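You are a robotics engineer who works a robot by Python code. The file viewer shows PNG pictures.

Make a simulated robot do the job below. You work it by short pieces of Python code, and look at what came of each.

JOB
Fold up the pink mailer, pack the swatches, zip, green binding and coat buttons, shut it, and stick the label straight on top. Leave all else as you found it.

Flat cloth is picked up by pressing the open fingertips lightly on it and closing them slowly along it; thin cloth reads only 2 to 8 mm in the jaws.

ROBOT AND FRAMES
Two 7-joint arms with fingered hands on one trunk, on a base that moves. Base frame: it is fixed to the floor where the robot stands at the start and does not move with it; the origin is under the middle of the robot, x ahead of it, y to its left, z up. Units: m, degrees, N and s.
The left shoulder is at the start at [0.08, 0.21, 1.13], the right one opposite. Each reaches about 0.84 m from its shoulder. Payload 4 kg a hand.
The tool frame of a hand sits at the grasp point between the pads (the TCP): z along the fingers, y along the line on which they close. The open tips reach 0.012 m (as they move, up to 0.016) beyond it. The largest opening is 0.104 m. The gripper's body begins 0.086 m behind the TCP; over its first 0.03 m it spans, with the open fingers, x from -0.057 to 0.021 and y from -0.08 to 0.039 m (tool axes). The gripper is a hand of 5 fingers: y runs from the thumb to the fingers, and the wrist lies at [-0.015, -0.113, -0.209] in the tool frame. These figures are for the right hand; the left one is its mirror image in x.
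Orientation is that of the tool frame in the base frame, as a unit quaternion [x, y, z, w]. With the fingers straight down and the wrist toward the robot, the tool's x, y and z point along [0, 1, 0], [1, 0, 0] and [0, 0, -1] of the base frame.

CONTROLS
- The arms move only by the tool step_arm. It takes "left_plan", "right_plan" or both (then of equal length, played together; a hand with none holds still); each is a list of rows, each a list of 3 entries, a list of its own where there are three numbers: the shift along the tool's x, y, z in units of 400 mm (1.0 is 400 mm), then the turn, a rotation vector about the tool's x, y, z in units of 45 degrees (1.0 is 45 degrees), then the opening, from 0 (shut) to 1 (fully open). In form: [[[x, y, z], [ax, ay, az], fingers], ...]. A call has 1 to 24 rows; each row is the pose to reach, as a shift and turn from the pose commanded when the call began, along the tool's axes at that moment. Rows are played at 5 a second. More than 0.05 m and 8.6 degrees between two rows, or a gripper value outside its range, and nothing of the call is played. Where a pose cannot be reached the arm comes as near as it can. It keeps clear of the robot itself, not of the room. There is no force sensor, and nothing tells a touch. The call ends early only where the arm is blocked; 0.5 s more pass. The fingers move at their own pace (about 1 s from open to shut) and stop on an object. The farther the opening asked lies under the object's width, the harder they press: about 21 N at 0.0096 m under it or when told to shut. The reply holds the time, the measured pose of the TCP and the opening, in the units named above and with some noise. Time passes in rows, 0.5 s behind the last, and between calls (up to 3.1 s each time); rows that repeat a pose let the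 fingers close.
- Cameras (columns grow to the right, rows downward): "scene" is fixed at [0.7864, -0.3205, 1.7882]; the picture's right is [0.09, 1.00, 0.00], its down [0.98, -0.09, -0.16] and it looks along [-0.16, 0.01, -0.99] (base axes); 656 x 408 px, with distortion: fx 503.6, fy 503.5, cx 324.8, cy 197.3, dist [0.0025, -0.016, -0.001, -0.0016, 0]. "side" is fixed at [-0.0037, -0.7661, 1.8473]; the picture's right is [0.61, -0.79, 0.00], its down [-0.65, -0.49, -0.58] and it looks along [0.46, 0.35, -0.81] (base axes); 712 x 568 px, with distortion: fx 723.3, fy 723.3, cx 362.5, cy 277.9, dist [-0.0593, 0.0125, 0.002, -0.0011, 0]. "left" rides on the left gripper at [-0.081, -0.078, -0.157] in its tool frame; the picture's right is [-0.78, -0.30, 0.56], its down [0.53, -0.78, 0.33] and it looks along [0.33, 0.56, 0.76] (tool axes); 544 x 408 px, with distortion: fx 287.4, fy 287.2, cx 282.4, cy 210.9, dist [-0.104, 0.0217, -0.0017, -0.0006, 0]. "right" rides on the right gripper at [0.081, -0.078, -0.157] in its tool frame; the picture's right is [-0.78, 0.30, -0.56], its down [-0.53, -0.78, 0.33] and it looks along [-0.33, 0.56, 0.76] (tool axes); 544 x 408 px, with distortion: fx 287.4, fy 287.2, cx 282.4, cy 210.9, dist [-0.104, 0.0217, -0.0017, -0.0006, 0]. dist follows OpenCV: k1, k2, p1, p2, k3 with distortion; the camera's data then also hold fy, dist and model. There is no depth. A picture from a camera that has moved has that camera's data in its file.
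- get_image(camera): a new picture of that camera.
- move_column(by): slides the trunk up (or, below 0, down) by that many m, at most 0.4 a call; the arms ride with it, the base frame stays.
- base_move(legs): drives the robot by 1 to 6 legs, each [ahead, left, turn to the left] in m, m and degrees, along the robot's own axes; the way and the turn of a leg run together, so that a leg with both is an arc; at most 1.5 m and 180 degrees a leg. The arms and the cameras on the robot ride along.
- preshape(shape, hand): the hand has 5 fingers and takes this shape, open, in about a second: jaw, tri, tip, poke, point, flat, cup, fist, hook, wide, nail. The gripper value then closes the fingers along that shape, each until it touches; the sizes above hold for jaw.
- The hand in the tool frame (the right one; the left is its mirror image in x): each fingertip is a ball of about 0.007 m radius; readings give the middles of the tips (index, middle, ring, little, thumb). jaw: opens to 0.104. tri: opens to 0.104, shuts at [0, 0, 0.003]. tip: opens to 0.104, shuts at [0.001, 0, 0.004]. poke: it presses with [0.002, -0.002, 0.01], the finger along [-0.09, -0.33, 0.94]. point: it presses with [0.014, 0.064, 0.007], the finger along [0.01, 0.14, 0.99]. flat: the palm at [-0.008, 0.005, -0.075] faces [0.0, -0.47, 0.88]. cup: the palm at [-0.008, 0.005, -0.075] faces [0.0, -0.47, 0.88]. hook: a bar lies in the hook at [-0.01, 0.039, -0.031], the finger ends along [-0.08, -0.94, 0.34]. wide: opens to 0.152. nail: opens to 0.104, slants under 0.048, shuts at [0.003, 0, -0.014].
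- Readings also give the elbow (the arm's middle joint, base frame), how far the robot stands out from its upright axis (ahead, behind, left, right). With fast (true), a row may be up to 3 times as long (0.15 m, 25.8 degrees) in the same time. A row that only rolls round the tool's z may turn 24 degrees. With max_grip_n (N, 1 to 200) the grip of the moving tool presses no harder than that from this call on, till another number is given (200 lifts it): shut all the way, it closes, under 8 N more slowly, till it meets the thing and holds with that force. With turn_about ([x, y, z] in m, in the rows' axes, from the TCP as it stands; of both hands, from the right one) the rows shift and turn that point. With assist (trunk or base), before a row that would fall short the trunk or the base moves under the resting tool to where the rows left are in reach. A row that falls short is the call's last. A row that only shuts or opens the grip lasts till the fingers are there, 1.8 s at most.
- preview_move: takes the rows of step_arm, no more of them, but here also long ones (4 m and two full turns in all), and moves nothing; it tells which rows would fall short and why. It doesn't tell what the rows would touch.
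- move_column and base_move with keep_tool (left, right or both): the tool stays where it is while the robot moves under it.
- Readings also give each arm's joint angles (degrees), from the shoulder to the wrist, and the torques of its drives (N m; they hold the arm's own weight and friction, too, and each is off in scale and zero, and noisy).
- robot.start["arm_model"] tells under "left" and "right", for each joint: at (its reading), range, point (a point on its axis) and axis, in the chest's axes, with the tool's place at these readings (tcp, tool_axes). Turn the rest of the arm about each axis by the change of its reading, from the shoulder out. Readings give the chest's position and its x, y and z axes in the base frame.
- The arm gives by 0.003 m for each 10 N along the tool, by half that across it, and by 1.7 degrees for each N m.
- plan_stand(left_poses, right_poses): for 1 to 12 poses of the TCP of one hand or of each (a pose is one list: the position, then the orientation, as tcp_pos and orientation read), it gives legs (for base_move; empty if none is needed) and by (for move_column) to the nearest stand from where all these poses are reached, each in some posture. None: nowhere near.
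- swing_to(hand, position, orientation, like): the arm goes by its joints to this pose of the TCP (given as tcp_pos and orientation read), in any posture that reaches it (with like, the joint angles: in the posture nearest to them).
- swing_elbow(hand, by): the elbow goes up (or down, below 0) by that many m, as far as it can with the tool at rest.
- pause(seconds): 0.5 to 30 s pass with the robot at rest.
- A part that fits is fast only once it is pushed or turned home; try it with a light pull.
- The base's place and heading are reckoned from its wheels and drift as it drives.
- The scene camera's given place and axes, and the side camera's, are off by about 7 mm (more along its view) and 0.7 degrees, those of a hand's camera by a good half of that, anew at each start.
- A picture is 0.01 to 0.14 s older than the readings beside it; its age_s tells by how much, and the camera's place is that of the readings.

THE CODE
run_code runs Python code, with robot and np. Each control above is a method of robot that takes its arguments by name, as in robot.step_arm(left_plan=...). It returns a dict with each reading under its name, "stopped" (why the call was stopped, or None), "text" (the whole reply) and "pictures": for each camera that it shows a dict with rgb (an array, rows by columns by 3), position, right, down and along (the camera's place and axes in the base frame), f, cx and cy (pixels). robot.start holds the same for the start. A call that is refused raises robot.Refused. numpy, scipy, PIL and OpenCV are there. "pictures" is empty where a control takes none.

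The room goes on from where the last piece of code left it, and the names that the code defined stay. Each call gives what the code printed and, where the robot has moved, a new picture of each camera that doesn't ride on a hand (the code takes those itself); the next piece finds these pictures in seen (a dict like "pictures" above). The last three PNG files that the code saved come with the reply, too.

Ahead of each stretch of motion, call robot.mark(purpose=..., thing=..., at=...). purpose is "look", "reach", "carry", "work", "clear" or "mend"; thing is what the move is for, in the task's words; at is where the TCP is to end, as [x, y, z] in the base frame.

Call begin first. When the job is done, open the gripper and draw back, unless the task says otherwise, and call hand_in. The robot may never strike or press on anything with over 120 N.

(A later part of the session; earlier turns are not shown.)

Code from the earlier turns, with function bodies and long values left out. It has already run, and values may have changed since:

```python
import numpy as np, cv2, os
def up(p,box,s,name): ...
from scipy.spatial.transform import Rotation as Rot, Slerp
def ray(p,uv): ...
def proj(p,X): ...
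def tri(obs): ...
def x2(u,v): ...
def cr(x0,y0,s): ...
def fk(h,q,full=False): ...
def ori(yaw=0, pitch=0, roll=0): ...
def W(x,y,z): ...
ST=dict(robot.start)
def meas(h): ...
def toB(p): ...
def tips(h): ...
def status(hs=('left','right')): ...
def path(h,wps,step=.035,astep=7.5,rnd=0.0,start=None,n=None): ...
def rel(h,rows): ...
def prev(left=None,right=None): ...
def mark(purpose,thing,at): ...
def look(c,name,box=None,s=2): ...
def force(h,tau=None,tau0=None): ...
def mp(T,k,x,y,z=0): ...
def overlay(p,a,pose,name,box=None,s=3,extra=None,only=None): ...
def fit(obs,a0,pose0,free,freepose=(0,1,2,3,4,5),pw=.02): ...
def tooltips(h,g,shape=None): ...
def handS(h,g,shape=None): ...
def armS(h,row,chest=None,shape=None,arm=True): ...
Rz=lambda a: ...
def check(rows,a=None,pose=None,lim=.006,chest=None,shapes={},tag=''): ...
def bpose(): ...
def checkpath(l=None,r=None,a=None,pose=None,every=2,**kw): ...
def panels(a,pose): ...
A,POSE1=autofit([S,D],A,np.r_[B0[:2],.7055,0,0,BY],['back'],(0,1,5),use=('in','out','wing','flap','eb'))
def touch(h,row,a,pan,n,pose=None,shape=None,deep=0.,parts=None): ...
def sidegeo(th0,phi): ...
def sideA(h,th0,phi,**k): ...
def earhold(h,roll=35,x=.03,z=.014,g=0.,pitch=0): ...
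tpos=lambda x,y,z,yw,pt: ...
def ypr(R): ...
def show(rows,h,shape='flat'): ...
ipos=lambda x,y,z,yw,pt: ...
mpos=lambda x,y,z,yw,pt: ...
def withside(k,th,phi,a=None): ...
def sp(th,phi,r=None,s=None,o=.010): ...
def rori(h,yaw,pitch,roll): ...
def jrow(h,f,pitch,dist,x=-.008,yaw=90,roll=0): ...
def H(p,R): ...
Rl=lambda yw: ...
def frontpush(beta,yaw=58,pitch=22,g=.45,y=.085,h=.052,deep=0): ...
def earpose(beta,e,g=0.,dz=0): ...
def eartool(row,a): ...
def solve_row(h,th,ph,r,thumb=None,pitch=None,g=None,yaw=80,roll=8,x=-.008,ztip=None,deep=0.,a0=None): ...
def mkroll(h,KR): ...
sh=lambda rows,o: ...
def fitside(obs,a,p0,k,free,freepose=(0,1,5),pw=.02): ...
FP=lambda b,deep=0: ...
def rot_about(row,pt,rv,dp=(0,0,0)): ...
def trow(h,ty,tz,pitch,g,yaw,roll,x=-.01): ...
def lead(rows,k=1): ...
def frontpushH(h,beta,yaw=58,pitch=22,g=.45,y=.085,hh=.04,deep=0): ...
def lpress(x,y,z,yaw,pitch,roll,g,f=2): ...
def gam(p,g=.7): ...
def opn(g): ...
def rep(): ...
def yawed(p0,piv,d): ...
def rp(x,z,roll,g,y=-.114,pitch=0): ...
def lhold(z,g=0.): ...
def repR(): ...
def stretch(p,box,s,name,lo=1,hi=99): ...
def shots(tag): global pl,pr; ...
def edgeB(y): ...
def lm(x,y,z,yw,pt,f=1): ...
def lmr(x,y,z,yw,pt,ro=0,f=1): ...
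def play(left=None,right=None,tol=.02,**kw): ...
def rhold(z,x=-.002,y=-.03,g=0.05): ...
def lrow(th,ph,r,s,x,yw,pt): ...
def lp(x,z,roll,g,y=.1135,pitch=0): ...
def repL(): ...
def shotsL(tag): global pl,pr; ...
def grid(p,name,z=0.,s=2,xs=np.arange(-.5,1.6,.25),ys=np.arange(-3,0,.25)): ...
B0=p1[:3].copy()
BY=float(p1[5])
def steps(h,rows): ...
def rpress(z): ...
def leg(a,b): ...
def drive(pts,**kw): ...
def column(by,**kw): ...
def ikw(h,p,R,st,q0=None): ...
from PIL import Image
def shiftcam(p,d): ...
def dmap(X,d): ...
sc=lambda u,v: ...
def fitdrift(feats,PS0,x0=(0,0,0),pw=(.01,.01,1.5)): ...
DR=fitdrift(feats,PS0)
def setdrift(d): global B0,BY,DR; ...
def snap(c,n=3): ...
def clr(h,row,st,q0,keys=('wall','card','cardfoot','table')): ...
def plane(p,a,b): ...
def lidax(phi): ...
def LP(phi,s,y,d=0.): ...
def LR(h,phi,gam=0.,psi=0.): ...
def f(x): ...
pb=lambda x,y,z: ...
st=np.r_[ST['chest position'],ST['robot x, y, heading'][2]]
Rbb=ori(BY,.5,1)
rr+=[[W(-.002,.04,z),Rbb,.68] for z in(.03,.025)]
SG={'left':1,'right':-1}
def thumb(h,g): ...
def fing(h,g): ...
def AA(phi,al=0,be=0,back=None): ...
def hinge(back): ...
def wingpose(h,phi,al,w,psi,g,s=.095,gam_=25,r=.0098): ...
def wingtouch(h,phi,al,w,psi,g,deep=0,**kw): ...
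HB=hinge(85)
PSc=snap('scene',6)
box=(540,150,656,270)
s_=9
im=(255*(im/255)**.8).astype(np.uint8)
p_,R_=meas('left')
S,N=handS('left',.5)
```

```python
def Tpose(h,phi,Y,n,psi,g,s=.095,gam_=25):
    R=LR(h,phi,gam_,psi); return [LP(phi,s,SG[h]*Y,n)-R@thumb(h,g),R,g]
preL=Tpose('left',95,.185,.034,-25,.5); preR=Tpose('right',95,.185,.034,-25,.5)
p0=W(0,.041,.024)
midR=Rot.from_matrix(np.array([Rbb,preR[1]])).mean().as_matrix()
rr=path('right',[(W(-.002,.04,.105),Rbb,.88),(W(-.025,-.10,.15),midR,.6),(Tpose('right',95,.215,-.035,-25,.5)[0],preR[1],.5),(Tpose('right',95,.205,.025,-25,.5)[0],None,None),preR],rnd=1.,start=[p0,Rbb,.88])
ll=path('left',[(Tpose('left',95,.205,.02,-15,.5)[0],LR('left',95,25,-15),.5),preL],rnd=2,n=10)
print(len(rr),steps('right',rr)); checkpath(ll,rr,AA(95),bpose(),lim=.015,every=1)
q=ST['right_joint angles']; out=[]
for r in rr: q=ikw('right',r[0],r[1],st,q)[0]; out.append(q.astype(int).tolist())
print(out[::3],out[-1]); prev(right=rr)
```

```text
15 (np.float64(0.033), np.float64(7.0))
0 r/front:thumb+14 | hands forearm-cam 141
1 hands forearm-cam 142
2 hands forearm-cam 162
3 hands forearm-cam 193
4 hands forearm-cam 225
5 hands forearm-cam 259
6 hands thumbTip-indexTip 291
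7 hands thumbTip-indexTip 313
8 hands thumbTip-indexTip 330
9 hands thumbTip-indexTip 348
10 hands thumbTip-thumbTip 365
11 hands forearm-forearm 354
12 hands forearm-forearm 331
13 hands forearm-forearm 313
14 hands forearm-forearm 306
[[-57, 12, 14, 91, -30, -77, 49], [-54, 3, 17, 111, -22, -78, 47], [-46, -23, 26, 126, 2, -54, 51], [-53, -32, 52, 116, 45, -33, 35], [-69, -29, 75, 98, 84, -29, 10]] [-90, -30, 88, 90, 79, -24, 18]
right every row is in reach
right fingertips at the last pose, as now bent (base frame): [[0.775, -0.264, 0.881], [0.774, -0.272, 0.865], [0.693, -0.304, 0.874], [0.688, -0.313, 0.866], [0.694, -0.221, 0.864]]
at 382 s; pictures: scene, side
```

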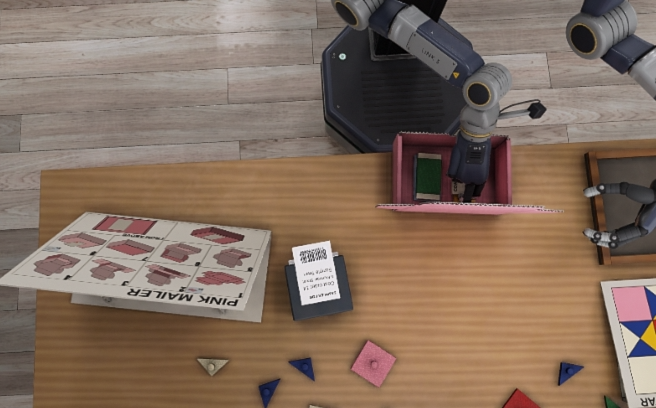

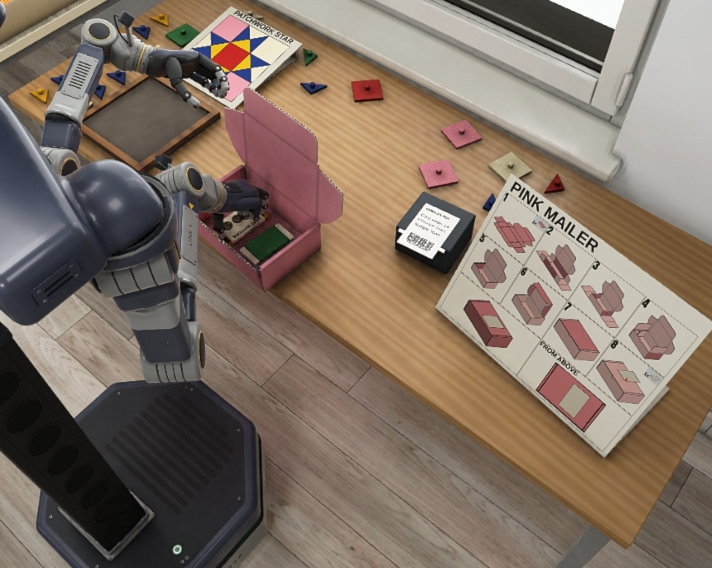

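```python
def sweep(h,al,phi=95,g=None):
    a=np.radians(al)
    if al<=40: Y=.104+.062*np.cos(a)-.008; n=-.062*np.sin(a)+.0205
    else: r=np.interp(al,[40,60],[.0104,.0115]); Y=.104+.0428*np.cos(a)+r*np.sin(a); n=-.0428*np.sin(a)+r*np.cos(a)
    return Tpose(h,phi,Y,n,np.interp(al,[35,105],[-25,20]),np.interp(al,[85,105],[.5,.42]) if g is None else g)
seq=rr[1::2]+[rr[-1]]+[sweep('right',a) for a in(0,20,40,55,70,85,105)]+[sweep('right',105,f) for f in(85,75,65,55,45,35)]
print(len(seq)); print(robot.preview_move(right_plan=rel('right',seq))['text'])
# joint-space swing, predicted
qa=ikw('right',W(-.015,.04,.115),Rbb,st,ST['right_joint angles'])[0]; E=Tpose('right',95,.215,-.04,-25,.5); qb=ikw('right',E[0],E[1],st,[-8,-1,22,95,56,-30,10])[0]; print(qa,qb)
for t in np.linspace(0,1,8):
    p_,R_=fk('right',qa+(qb-qa)*t); row=[st[:3]+Rz(st[3])@p_,Rz(st[3])@R_,.88]; check({'right':row},AA(95),bpose(),lim=.03,tag=toB(row[0]).round(3))
```

```text
21
right hand would fall short: row 15, 16 (row 15: joint 1 at its end (1 is at the shoulder); short by 0.015 m and 9.0 degrees; another posture of the arm reaches the last pose; with assist the robot looks for a place from which the rows are in reach)
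right fingertips at the last pose, as now bent (base frame): [[0.619, -0.105, 0.848], [0.632, -0.114, 0.839], [0.59, -0.191, 0.83], [0.596, -0.202, 0.827], [0.56, -0.131, 0.78]]
[-58.  15.  13. 100. -31. -88.  45.] [  0.  -5.  34. 101.  69. -58.  -1.]
[-0.014  0.039  0.116] 
[-0.003  0.016  0.091] r/front:thumbTip+27 | r/back:ringTip+26,middleTip+27,middle+27,indexTip+28 | r/lid:middle+18,ring+22,ringTip+25,index+26
[ 0.009 -0.006  0.079] r/back:middle+8,ring+10,ringTip+13,littleTip+13 | r/lid:middle+4,ring+8,littleTip+13,index+13
[ 0.023 -0.031  0.079] r/back:middle-6,ring-4,ringTip-0,littleTip+0 | r/lid:middle-9,ring-5,index-1,indexTip+1 | r/ebR:little+25 | r/wingR:little+14,ring+18,littleTip+23,palm+23 | r/outR:little+24 | r/ribR:little+17,littleTip+25 | r/inR:little+16,littleTip+23
[ 0.041 -0.062  0.091] r/back:littleTip-2,middleTip-1,ringTip-1,little+1 | r/lid:index-8,middle-6,littleTip-2,middleTip-1 | r/ebR:littleTip+4,little+5,ring+19,ringTip+24 | r/wingR:ring-10,little-9,middle-8,littleTip-2 | r/outR:little+6,littleTip+8,ring+21,ringTip+27 | r/ribR:little+9,littleTip+10,ring+19,ringTip+23 | r/inR:littleTip+10,little+11,ring+19,ringTip+21
[ 0.06  -0.104  0.112] r/back:ringTip+25,middleTip+29 | r/lid:index+17,indexTip+17,middleTip+18,ringTip+25 | r/ebR:ringTip+28 | r/wingR:index-11,middle-5,palm-4,ring-2
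[ 0.076 -0.16   0.139] r/wingR:index+27
[ 0.082 -0.23   0.171]
at 382 s; pictures: scene, side
```

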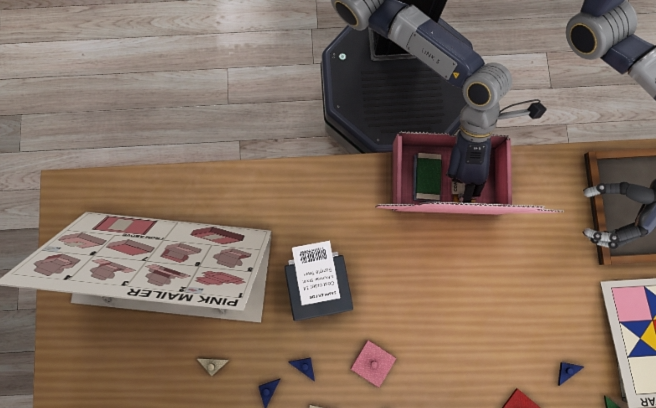

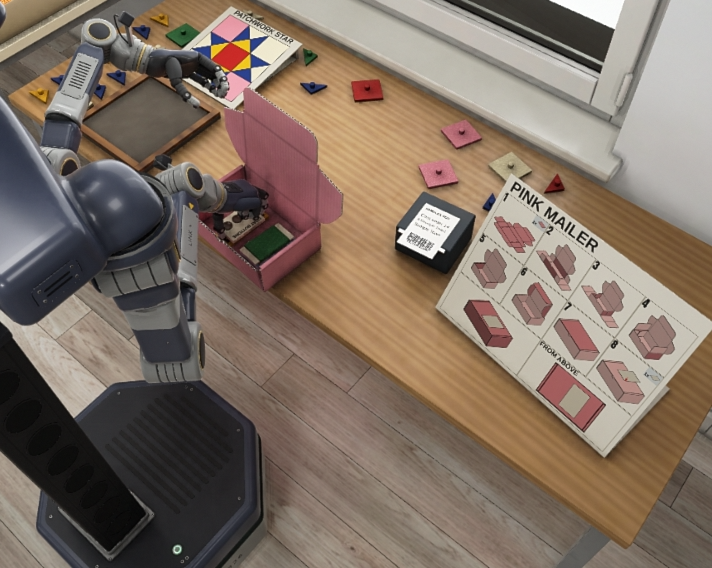

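```python
def qtrack(h,rows,q=None):
    q=ST[h+'_joint angles'] if q is None else q; out=[]
    for r in rows: q=ikw(h,r[0],r[1],st,q)[0]; out.append(q.astype(int).tolist())
    return out
def mix(Ra,Rb_,t): return Slerp([0,1],Rot.from_matrix([Ra,Rb_]))(t).as_matrix()
Rs0=LR('right',95,25,0)
V={'a':[(W(-.002,.04,.105),Rbb,.88),(W(.02,-.08,.125),ori(20,-12,0),.5),(W(.03,-.21,.14),mix(ori(20,-15,0),Rs0,.45),.5),(Tpose('right',95,.215,.0,0,.5)[0],Rs0,.5),preR],
 'b':[(W(-.002,.04,.105),Rbb,.88),(W(.025,-.08,.12),ori(0,-25,0),.4),(W(.035,-.23,.13),ori(0,-25,25),.4),(Tpose('right',95,.215,.02,10,.5)[0],LR('right',95,35,10),.5),preR],
 'c':[(W(-.002,.04,.105),Rbb,.88),(W(.015,-.06,.125),ori(50,0,0),.5),(W(.03,-.21,.14),ori(55,-5,20),.5),(Tpose('right',95,.215,.02,-10,.5)[0],LR('right',95,35,-10),.5),preR]}
RR={}
for k,w in V.items():
    RR[k]=path('right',w,rnd=1.,start=[p0,Rbb,.88]); o=qtrack('right',RR[k]); print(k,len(o),o[::4],o[-1])
    o2=qtrack('right',[sweep('right',a) for a in(0,20,40,55,70,85,105)]+[sweep('right',105,f) for f in(85,75,65,55,45,35)],o[-1]); print('   ',o2[::3])
    checkpath(r=RR[k],a=AA(95),pose=bpose(),lim=.01,every=3)
```

```text
a 20 [[-57, 12, 14, 91, -30, -77, 49], [-44, 14, 21, 105, -10, -89, 8], [-23, 16, 37, 107, 17, -100, -19], [-8, 24, 50, 92, 32, -105, -20], [-8, 30, 61, 79, 42, -96, -11]] [-36, 16, 74, 90, 54, -62, -6]
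    [[-47, 7, 73, 95, 57, -52, 2], [-40, 4, 65, 98, 59, -66, 5], [-17, 28, 52, 78, 43, -103, -2], [-30, 6, 57, 90, 71, -85, -28], [-30, -10, 46, 83, 102, -72, -73]]
0 hands thumbTip-cam 142
3 hands thumbTip-palm 187
6 r/lid:ring+1,middle+5,little+6 | r/wingR:little+1,ring+3,littleTip+9 | hands thumbTip-index 264
9 r/wingR:middle+8,index+10 | hands forearm-forearm 341
12 hands forearm-forearm 345
15 hands forearm-forearm 346
18 hands forearm-forearm 338
19 hands forearm-forearm 350
b 20 [[-57, 12, 14, 91, -30, -77, 49], [-41, 23, 23, 97, -15, -100, 14], [-17, 27, 38, 95, 4, -111, -17], [-1, 37, 46, 77, 19, -109, -19], [-10, 33, 61, 79, 34, -93, -12]] [-39, 19, 80, 90, 51, -65, -8]
    [[-54, 16, 89, 95, 52, -60, -5], [-54, 20, 93, 98, 48, -78, -5], [-24, 34, 68, 78, 33, -108, -8], [-49, 19, 89, 90, 57, -97, -34], [-67, 21, 119, 83, 67, -102, -76]]
0 hands thumbTip-cam 142
3 r/lid:middle+9 | hands thumbTip-cam 175
6 r/lid:index-0,palm+4,middle+5 | r/wingR:middle-10,ring-9,little-4,palm-2 | hands thumbTip-cam 268
9 right IK [  -5.   29.   34.   90.   11. -114.  -20.] 0.0 0.0 | hands forearm-forearm 344
12 hands forearm-forearm 361
15 hands forearm-forearm 354
18 hands forearm-forearm 337
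19 hands forearm-forearm 350
c 28 [[-57, 12, 14, 91, -30, -77, 49], [-50, 9, 18, 106, -13, -79, 16], [-36, 11, 26, 107, 15, -85, -31], [-12, 25, 31, 94, 25, -114, -58], [27, 30, -3, 80, 49, -109, -42], [26, 26, 6, 80, 53, -97, -25], [22, 19, 11, 85, 54, -79, -4]] [15, 6, 11, 90, 62, -51, 3]
    [[12, 2, 9, 95, 60, -47, 6], [13, 2, 10, 98, 61, -63, 7], [14, 21, 6, 78, 62, -92, 6], [14, 3, 8, 90, 75, -81, -27], [17, -6, 8, 83, 94, -79, -72]]
0 hands thumbTip-cam 142
3 hands thumbTip-index 164
6 hands thumbTip-index 188
9 hands thumbTip-index 222
12 right IK [ -10.   25.   29.   94.   27. -114.  -57.] 0.0 0.0 | r/wingR:little-7,littleTip+1,ring+3,palm+9 | hands thumbTip-index 314
15 right IK [  22.   30.    2.   81.   44. -114.  -48.] 0.0 0.0 | r/wingR:middle+6 | hands thumbTip-index 376
18 right IK [   3.   33.   38.   79.   32. -112.  -44.] 0.0 0.0 | hands forearm-forearm 363
21 hands forearm-forearm 355
24 hands indexTip-thumbTip 413
27 hands forearm-forearm 350
at 382 s; pictures: none, as the robot has not moved
```

```python
w=[(W(-.002,.04,.105),Rbb,.88),(W(0,-.08,.125),ori(22,-6,0),.5),(W(.012,-.22,.14),mix(ori(25,-12,0),Rs0,.4),.5),(Tpose('right',95,.215,.005,-8,.5)[0],LR('right',95,25,-8),.5),preR]
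rr=path('right',w,rnd=1.,start=[p0,Rbb,.88],astep=8.2); o=qtrack('right',rr); print(len(o),o[::4],o[-1],steps('right',rr))
checkpath(r=rr,a=AA(95),pose=bpose(),lim=.015,every=1)
seq=rr[1::2]+[rr[-1]]+[sweep('right',a) for a in(0,20,40,55,70,85,105)]+[sweep('right',105,f) for f in(85,75,65,55,45,35)]
print(len(seq)); print(robot.preview_move(right_plan=rel('right',seq))['text'][:400])
seqL=ll[1::2]+[sweep('left',a) for a in(0,20,40,55,70,85,105)]+[sweep('left',105,f) for f in(85,75,65,55,45,35)]
print(robot.preview_move(left_plan=rel('left',seqL))['text'][:400])
```

```text
19 [[-57, 12, 14, 91, -30, -77, 49], [-46, 8, 21, 110, -9, -85, 8], [-22, 11, 40, 111, 23, -99, -23], [-9, 22, 52, 95, 36, -103, -22], [-13, 25, 64, 83, 46, -89, -10]] [-35, 15, 72, 90, 54, -61, -5] (np.float64(0.033), np.float64(7.8))
0 r/front:thumb+14 | hands thumbTip-cam 141
1 hands forearm-cam 147
2 hands forearm-cam 163
3 hands forearm-cam 189
4 hands thumbTip-index 215
5 hands thumbTip-index 241
6 hands thumbTip-index 274
7 hands thumbTip-index 312
8 hands thumbTip-index 349
9 hands forearm-forearm 346
10 hands forearm-forearm 346
11 hands forearm-forearm 345
12 hands forearm-forearm 345
13 hands forearm-forearm 346
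14 hands forearm-forearm 345
15 hands forearm-forearm 342
16 hands forearm-forearm 337
17 hands forearm-forearm 337
18 hands forearm-forearm 350
23
every row is in reach
right fingertips at the last pose, as now bent (base frame): [[0.619, -0.105, 0.848], [0.632, -0.114, 0.839], [0.59, -0.191, 0.83], [0.596, -0.202, 0.827], [0.56, -0.131, 0.78]]
every row is in reach
left fingertips at the last pose, as now bent (base frame): [[0.635, 0.052, 0.84], [0.649, 0.057, 0.831], [0.662, 0.065, 0.826], [0.676, 0.08, 0.825], [0.597, 0.082, 0.789]]
at 382 s; pictures: scene, side
```

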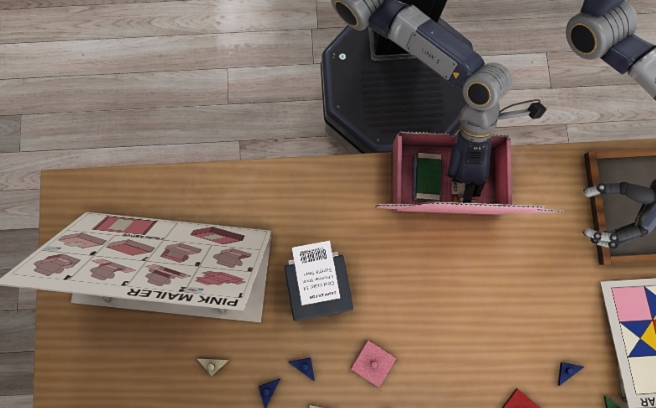

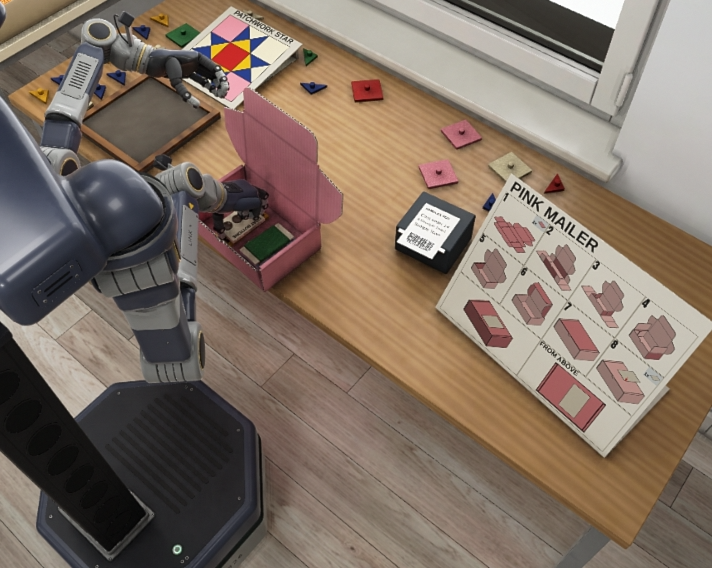

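```python
mark('clear','coat buttons',rr[2][0])
play(right=[[p0,Rbb,.68],[p0,Rbb,.88]])
mark('reach','pink mailer',preR[0])
ll=path('left',[(Tpose('left',95,.205,.02,-15,.5)[0],LR('left',95,25,-15),.5),preL],rnd=2,n=len(rr))
play(left=ll,right=rr)
status()
PRr=look('right','r.png'); PLn=look('left','l.png'); PSc=snap('scene',5)
overlay(PSc,AA(95),bpose(),'a.png',box=(310,110,656,290),s=4,extra=np.r_[tips('left'),tips('right')],only=('wing','lid','flap'))
```

```text
t 388.4 stopped None chest [0.1871, -0.0003, 1.1791]
left tcp [0.7873 0.151  0.8702] B [0.1525 0.2    0.1654] err mm [-2.   0.2 -1.4] ang [-0.2 -0.  -0. ] w 0.0526
   q [13.4, 16.7, 7.3, 78.6, 64.9, -56.2, -2.4] tau [-0.17, 9.68, -0.04, 6.6, 0.99, 0.36, -0.03] elbow [0.3384, 0.2153, 0.8855]
right tcp [ 0.7336 -0.2487  0.8703] B [ 0.1553 -0.2032  0.1655] err mm [ 0.3 -3.2 -1.3] ang [-0.   0.1 -0.1] w 0.0514
   q [-35.4, 15.2, 73.0, 90.8, 54.2, -61.9, -5.2] tau [-0.14, 3.9, -1.71, 6.23, 0.9, 0.26, -0.02] elbow [0.306, -0.1553, 0.8876]
at 388 s; pictures: scene, side, r.png, l.png, a.png
```

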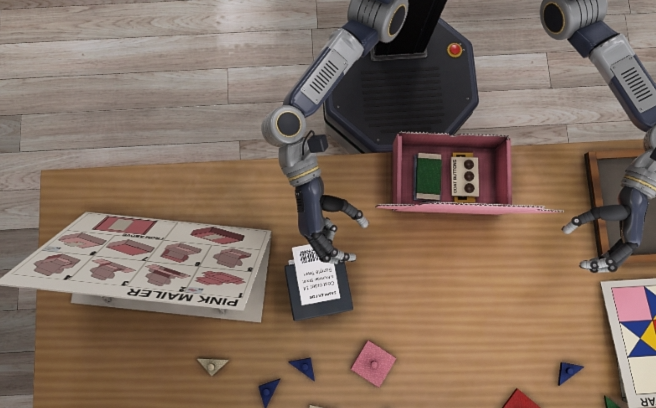

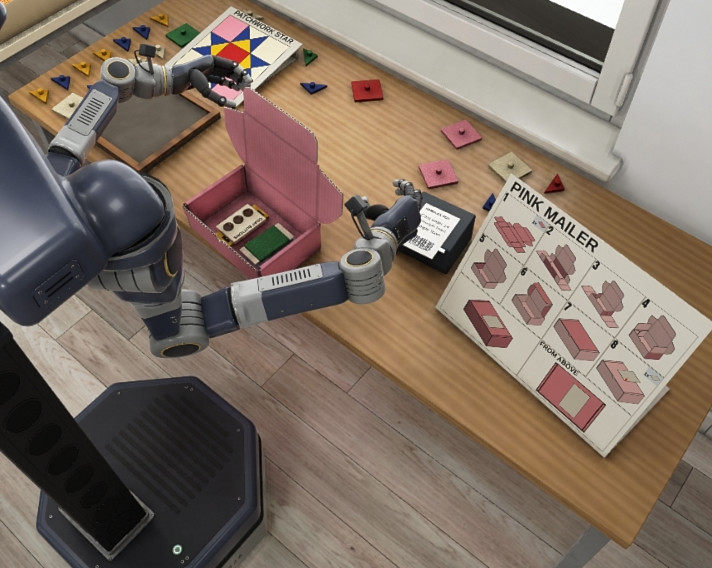

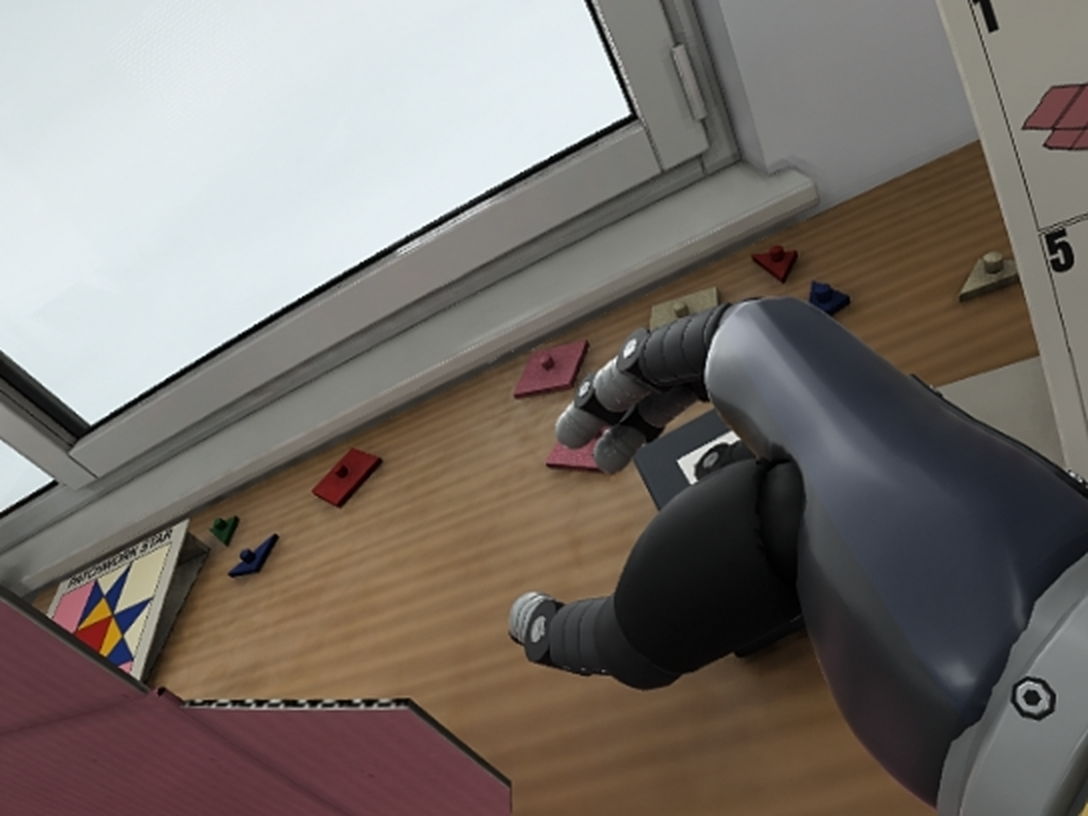

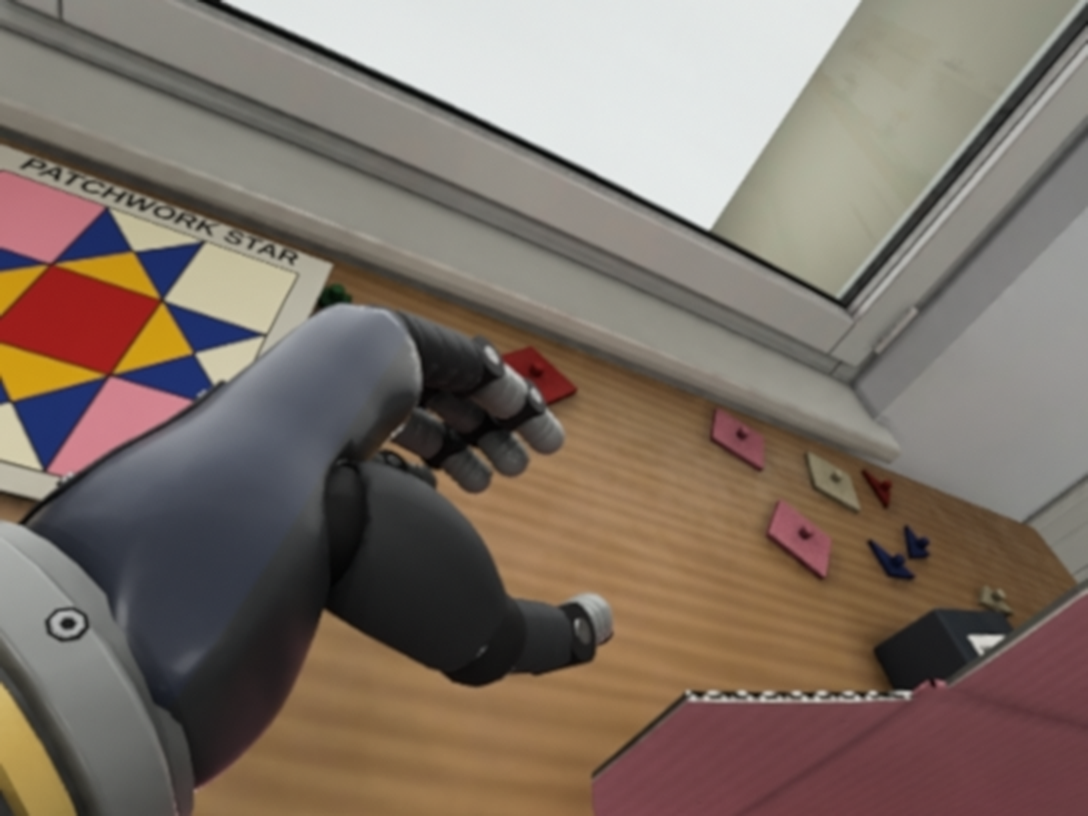

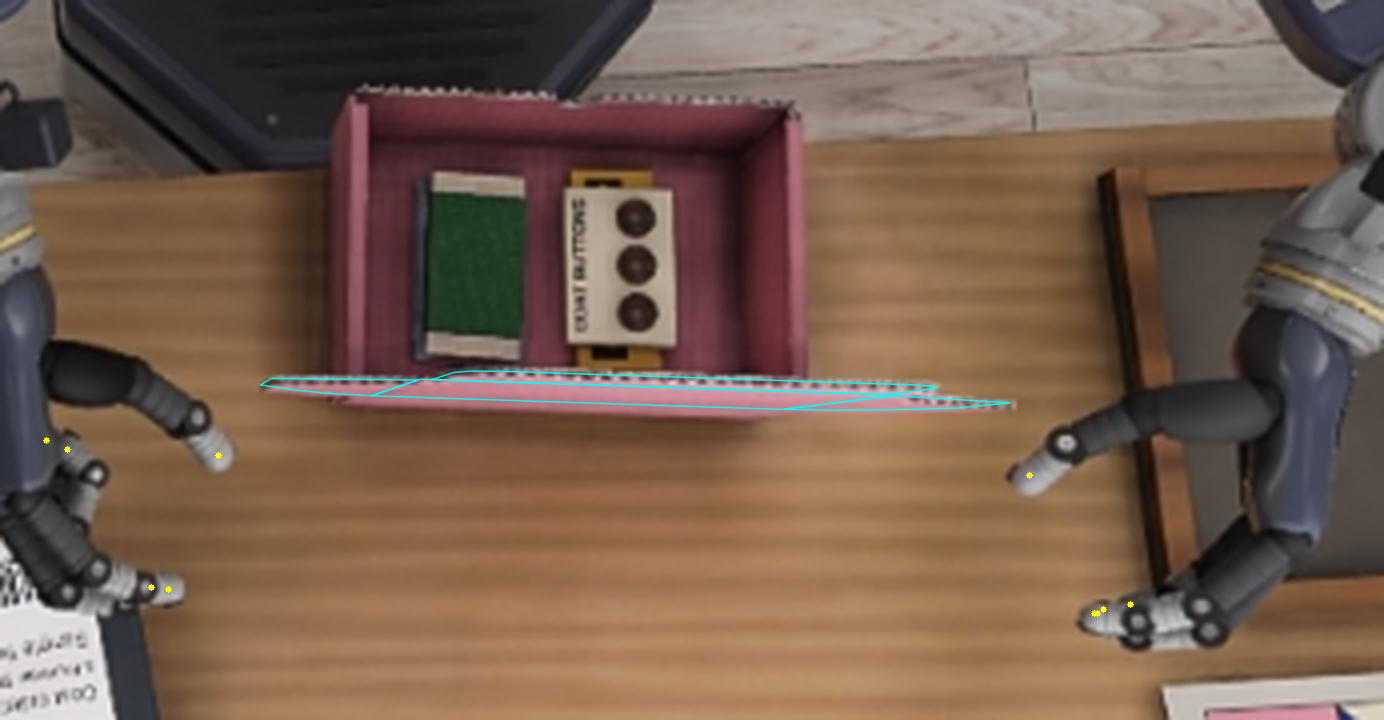

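```python
def toL(X,phi=95):
    u,Y,n=lidax(phi); return (np.array(X)-W(*HB))@np.c_[u,Y,n]
def onplane(p,uv,X0,n):
    d=ray(p,uv); o=np.array(p['position']); return o+d*((X0-o)@n)/(d@n)
n_=lidax(95)[2]
for p_,uvs in((PRr,[(410,706),(508,786)]),(PLn,[(690,699),(594,779)])):
    for uv in uvs: print(toL(onplane(p_,x2(*uv),W(*HB),n_)))
c4=cr(310,110,4)
print(toL(tri([(PRr,x2(411,703)),(PSc,c4(270,380))])[0]),toL(tri([(PLn,x2(689,695)),(PSc,c4(1015,404))])[0]))
print(toL(tips('left')[4]),toL(tips('right')[4]))
```

```text
[ 0.1124 -0.1662  0.    ]
[ 0.0605 -0.1654  0.    ]
[0.1113 0.1711 0.    ]
[ 0.0589  0.1711 -0.    ]
[ 0.1124 -0.1662  0.0008] [0.1108 0.1704 0.0009]
[0.0936 0.1847 0.0322] [ 0.0938 -0.1872  0.0352]
at 388 s; pictures: none, as the robot has not moved
```

```python
B0=B0+Rz(BY)@[0,.002,0]
OFF={'left':np.array([.0015,0,.001]),'right':np.array([0,.002,.001])}
def off(h,rows): return [[r[0]+OFF[h],r[1],r[2]] for r in rows]
def rowsW(h): return off(h,[Tpose(h,95,.170,.032,-25,.5),Tpose(h,95,.159,.026,-25,.5)]+[sweep(h,a) for a in(4,12,20,28,36,45)])
ll,rr=rowsW('left'),rowsW('right'); print(steps('left',ll),steps('right',rr))
T0={h:ST[h+'_joint torques'] for h in SG}
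mark('work','pink mailer',rr[-1][0])
play(left=ll,right=rr,max_grip_n=200)
status(); print([force(h,tau0=T0[h]).round(1) for h in SG])
PSc=snap('scene',5); overlay(PSc,AA(95,45),bpose(),'a.png',box=(310,100,656,280),s=4,extra=np.r_[tips('left'),tips('right')],only=('wing','lid','flap','front'))
PRs=look('right','r.png'); PLo=look('left','l.png')
```

```text
(np.float64(0.013), np.float64(5.8)) (np.float64(0.019), np.float64(5.8))
t 391.2 stopped None chest [0.1858, -0.0001, 1.1783]
left tcp [0.7299 0.1147 0.8755] B [0.1008 0.1541 0.1707] err mm [-0.3  0.1 -0.5] ang [-0.1 -0.1 -0. ] w 0.0524
   q [12.0, 9.3, 6.4, 89.6, 63.2, -62.1, 2.5] tau [-0.52, 8.23, -0.32, 6.25, 1.08, 0.22, -0.05] elbow [0.3025, 0.2097, 0.8802]
right tcp [ 0.6853 -0.1892  0.8744] B [ 0.0992 -0.1531  0.1696] err mm [-0.4 -1.3 -1.6] ang [0.  0.2 0. ] w 0.0513
   q [-59.8, -10.0, 72.6, 101.0, 64.6, -45.8, 13.3] tau [0.18, 0.24, 1.49, 6.34, 0.74, 0.5, -0.06] elbow [0.2063, -0.253, 0.8835]
[array([2.5, 0.2, 1. ]), array([ 9.7,  6.2, -1.1])]
at 391 s; pictures: scene, side, a.png, r.png, l.png
```

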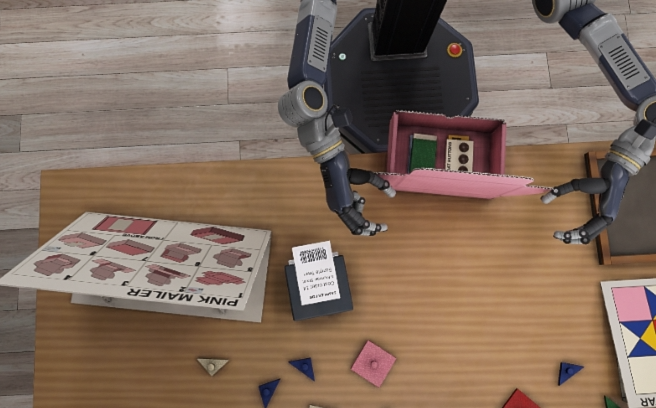

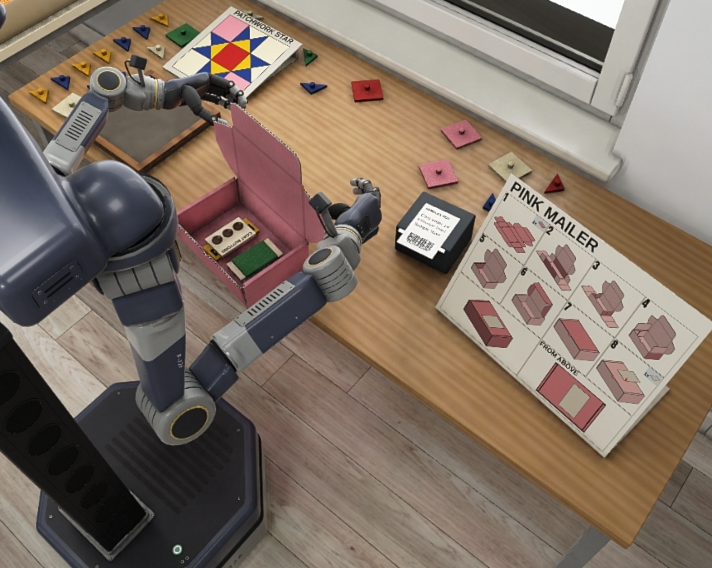

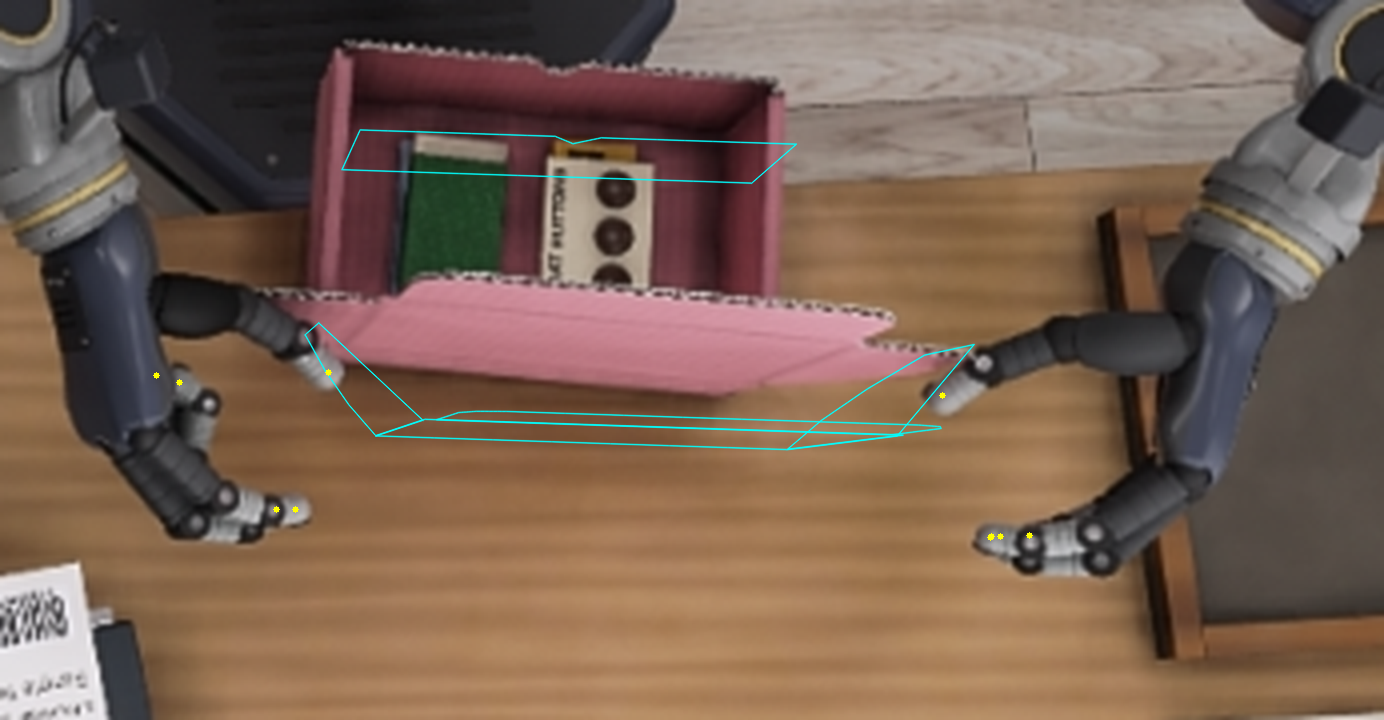

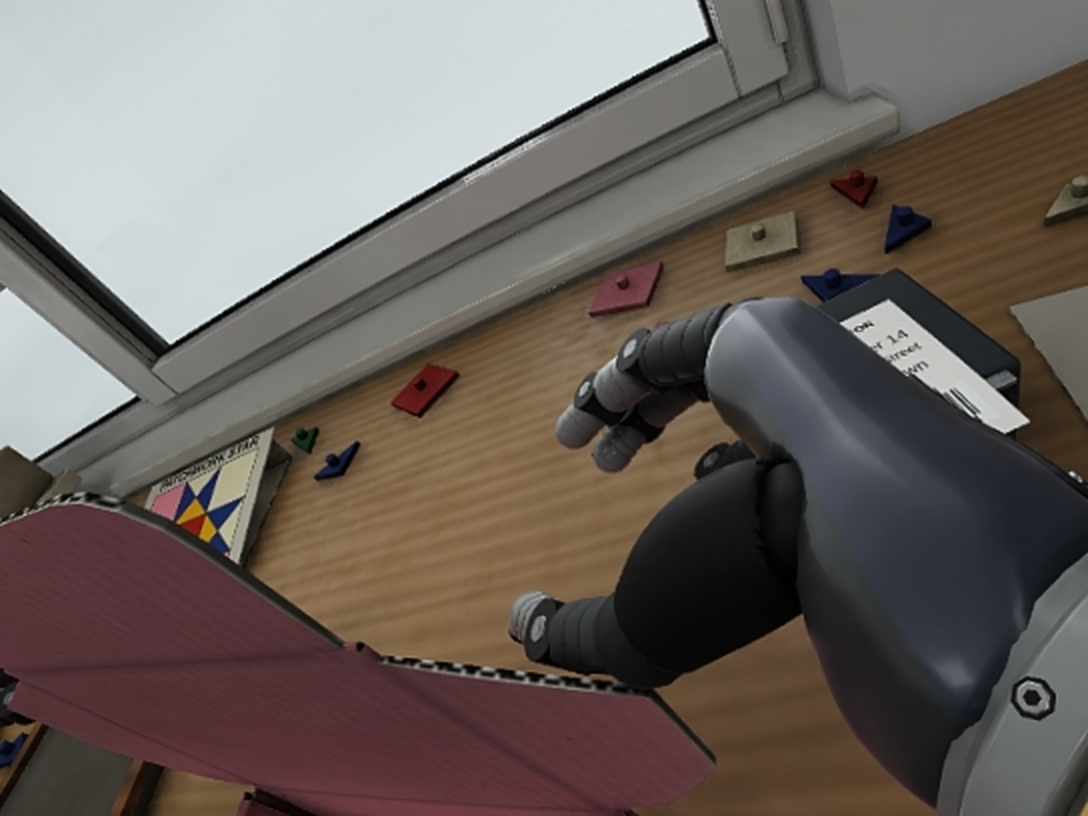

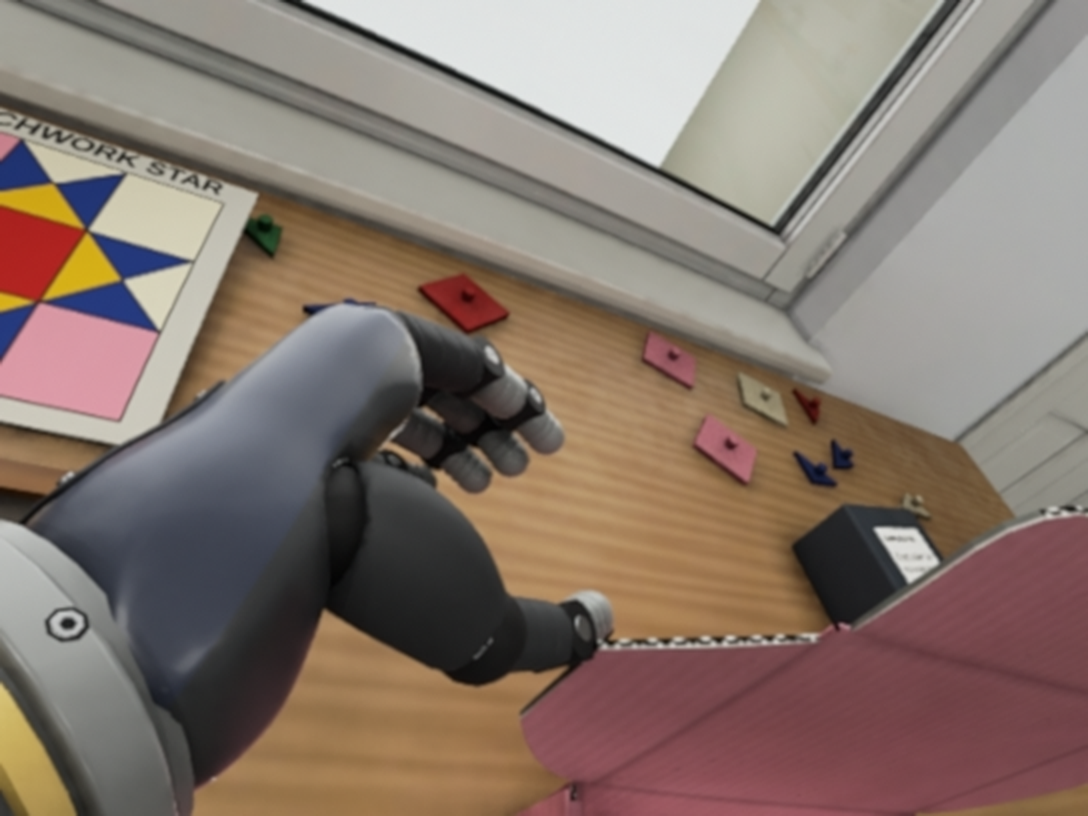

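```python
PSd=snap('side',5); up(PSc,(370,100,570,210),7,'a.png'); up(PSd,(160,90,340,320),5,'b.png')
```

```text
at 391 s; pictures: a.png, b.png
```

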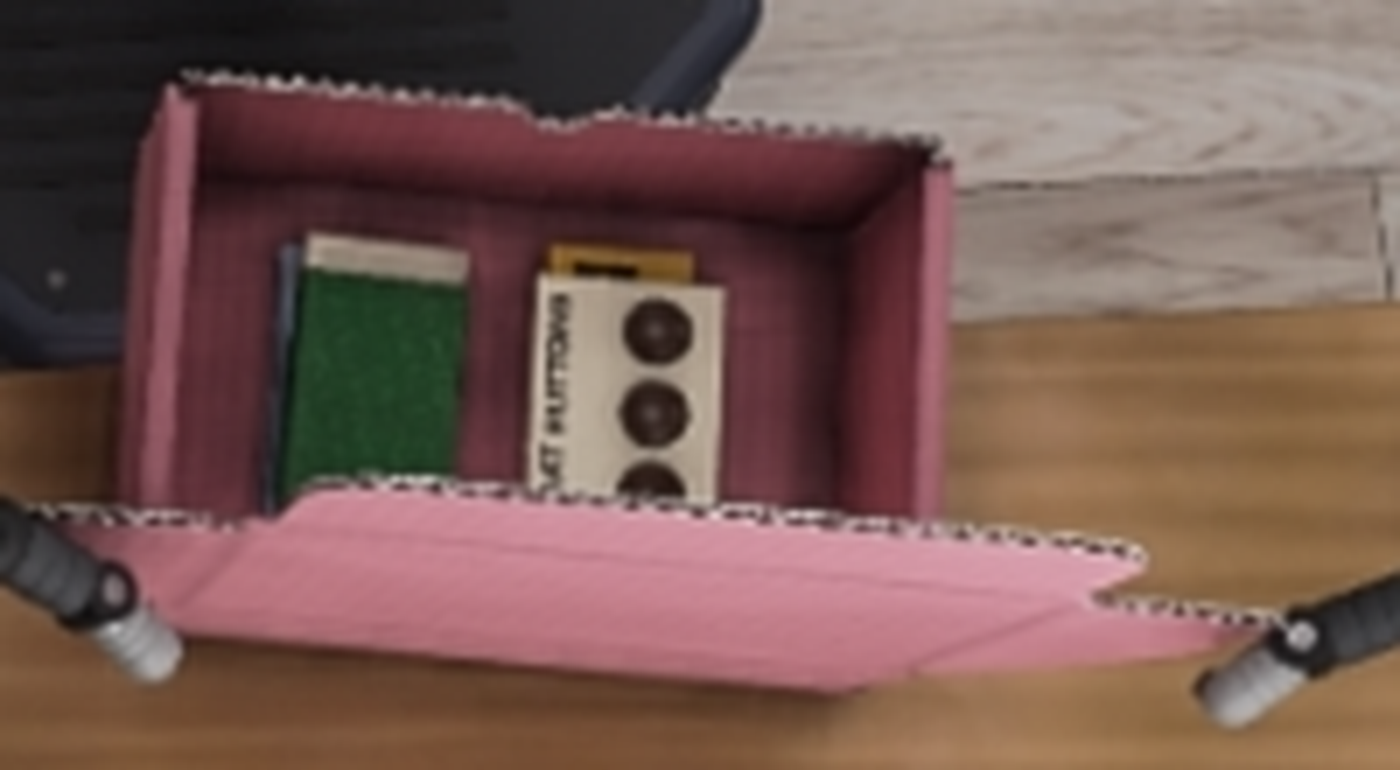

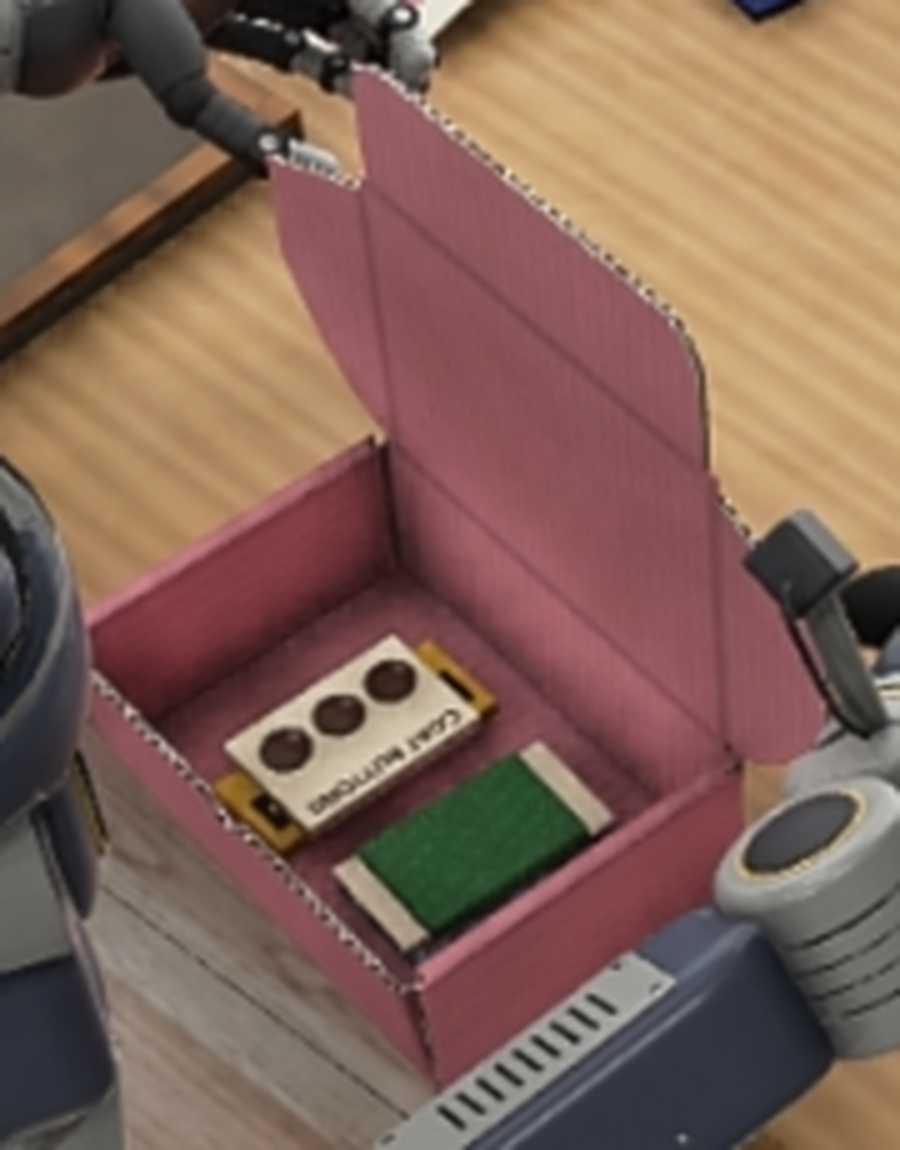

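```python
c7=cr(370,100,7); c5=cr(160,90,5)
obs=[(PSc,c7(180,72),('front',-.145,-.1133)),(PSc,c7(940,143),('front',-.145,.1133)),(PSc,c7(845,230),('base',-.076,.108)),(PSc,c7(195,178),('base',-.076,-.108)),
 (PSc,c7(1290,628),('wingL',.261,.166)),(PSc,c7(1095,598),('lid',.29,.104)),(PSc,c7(272,522),('lid',.29,-.104)),(PSc,c7(845,690),('back',.076,.1133,-.003)),
 (PSd,c5(415,990),('front',-.145,-.1133)),(PSd,c5(432,1088),('base',-.076,-.117,-.003)),(PSd,c5(400,570),('base',.076,.108)),(PSd,c5(270,157),('wingL',.261,.166)),(PSd,c5(358,185),('lid',.29,.104)),(PSd,c5(712,477),('lid',.29,-.104)),(PSd,c5(725,745),('lid',.147,-.104)),(PSd,c5(390,443),('lid',.147,.104)),
 (PRs,x2(652,696),('wingR',.261,-.166)),(PRs,x2(714,764),('wingR',.208,-.166)),(PRs,x2(378,662),('wingR',.284,-.104))]
a1,pose1=fit(obs,A,bpose(),['back','lid','wingL','wingR'],pw=.05)
print(bpose()); T_,P=panels(a1,pose1)
E0=dmap([.526,-.024,.702],DR); ed=Rz(-2.1+DR[2])@[1,0,0]
for c_ in[(-.076,-.117),(-.076,.117),(.076,-.117),(.076,.117),(0,0)]: X=mp(T_,'base',*c_); print(c_,X.round(4),'from edge',round((X-E0)@ed,4))
overlay(PSd,a1,pose1,'b.png',box=(160,90,340,320),s=5)
```

```text
{'back': np.float64(87.3), 'lid': np.float64(1.3), 'wingL': np.float64(0.4), 'wingR': np.float64(1.5)} [  0.5676  -0.031    0.7053   0.4446   1.0229 -10.8897] res [1.6 0.1 2.6 3.8 1.8 2.2 3.2 0.9 1.1 2.7 1.3 0.5 1.4 1.1 0.3 1.2 2.4 1.1 0.5]
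[ 0.6085 -0.0237  0.7048  0.      0.     -8.045 ]
(-0.076, -0.117) [ 0.4708 -0.1316  0.7058] from edge -0.0635
(-0.076, 0.117) [0.5151 0.0982 0.7076] from edge -0.0318
(0.076, -0.117) [ 0.6201 -0.1603  0.703 ] from edge 0.087
(0.076, 0.117) [0.6643 0.0695 0.7049] from edge 0.1188
(0, 0) [ 0.5676 -0.031   0.7053] from edge 0.0276
at 391 s; pictures: b.png
```

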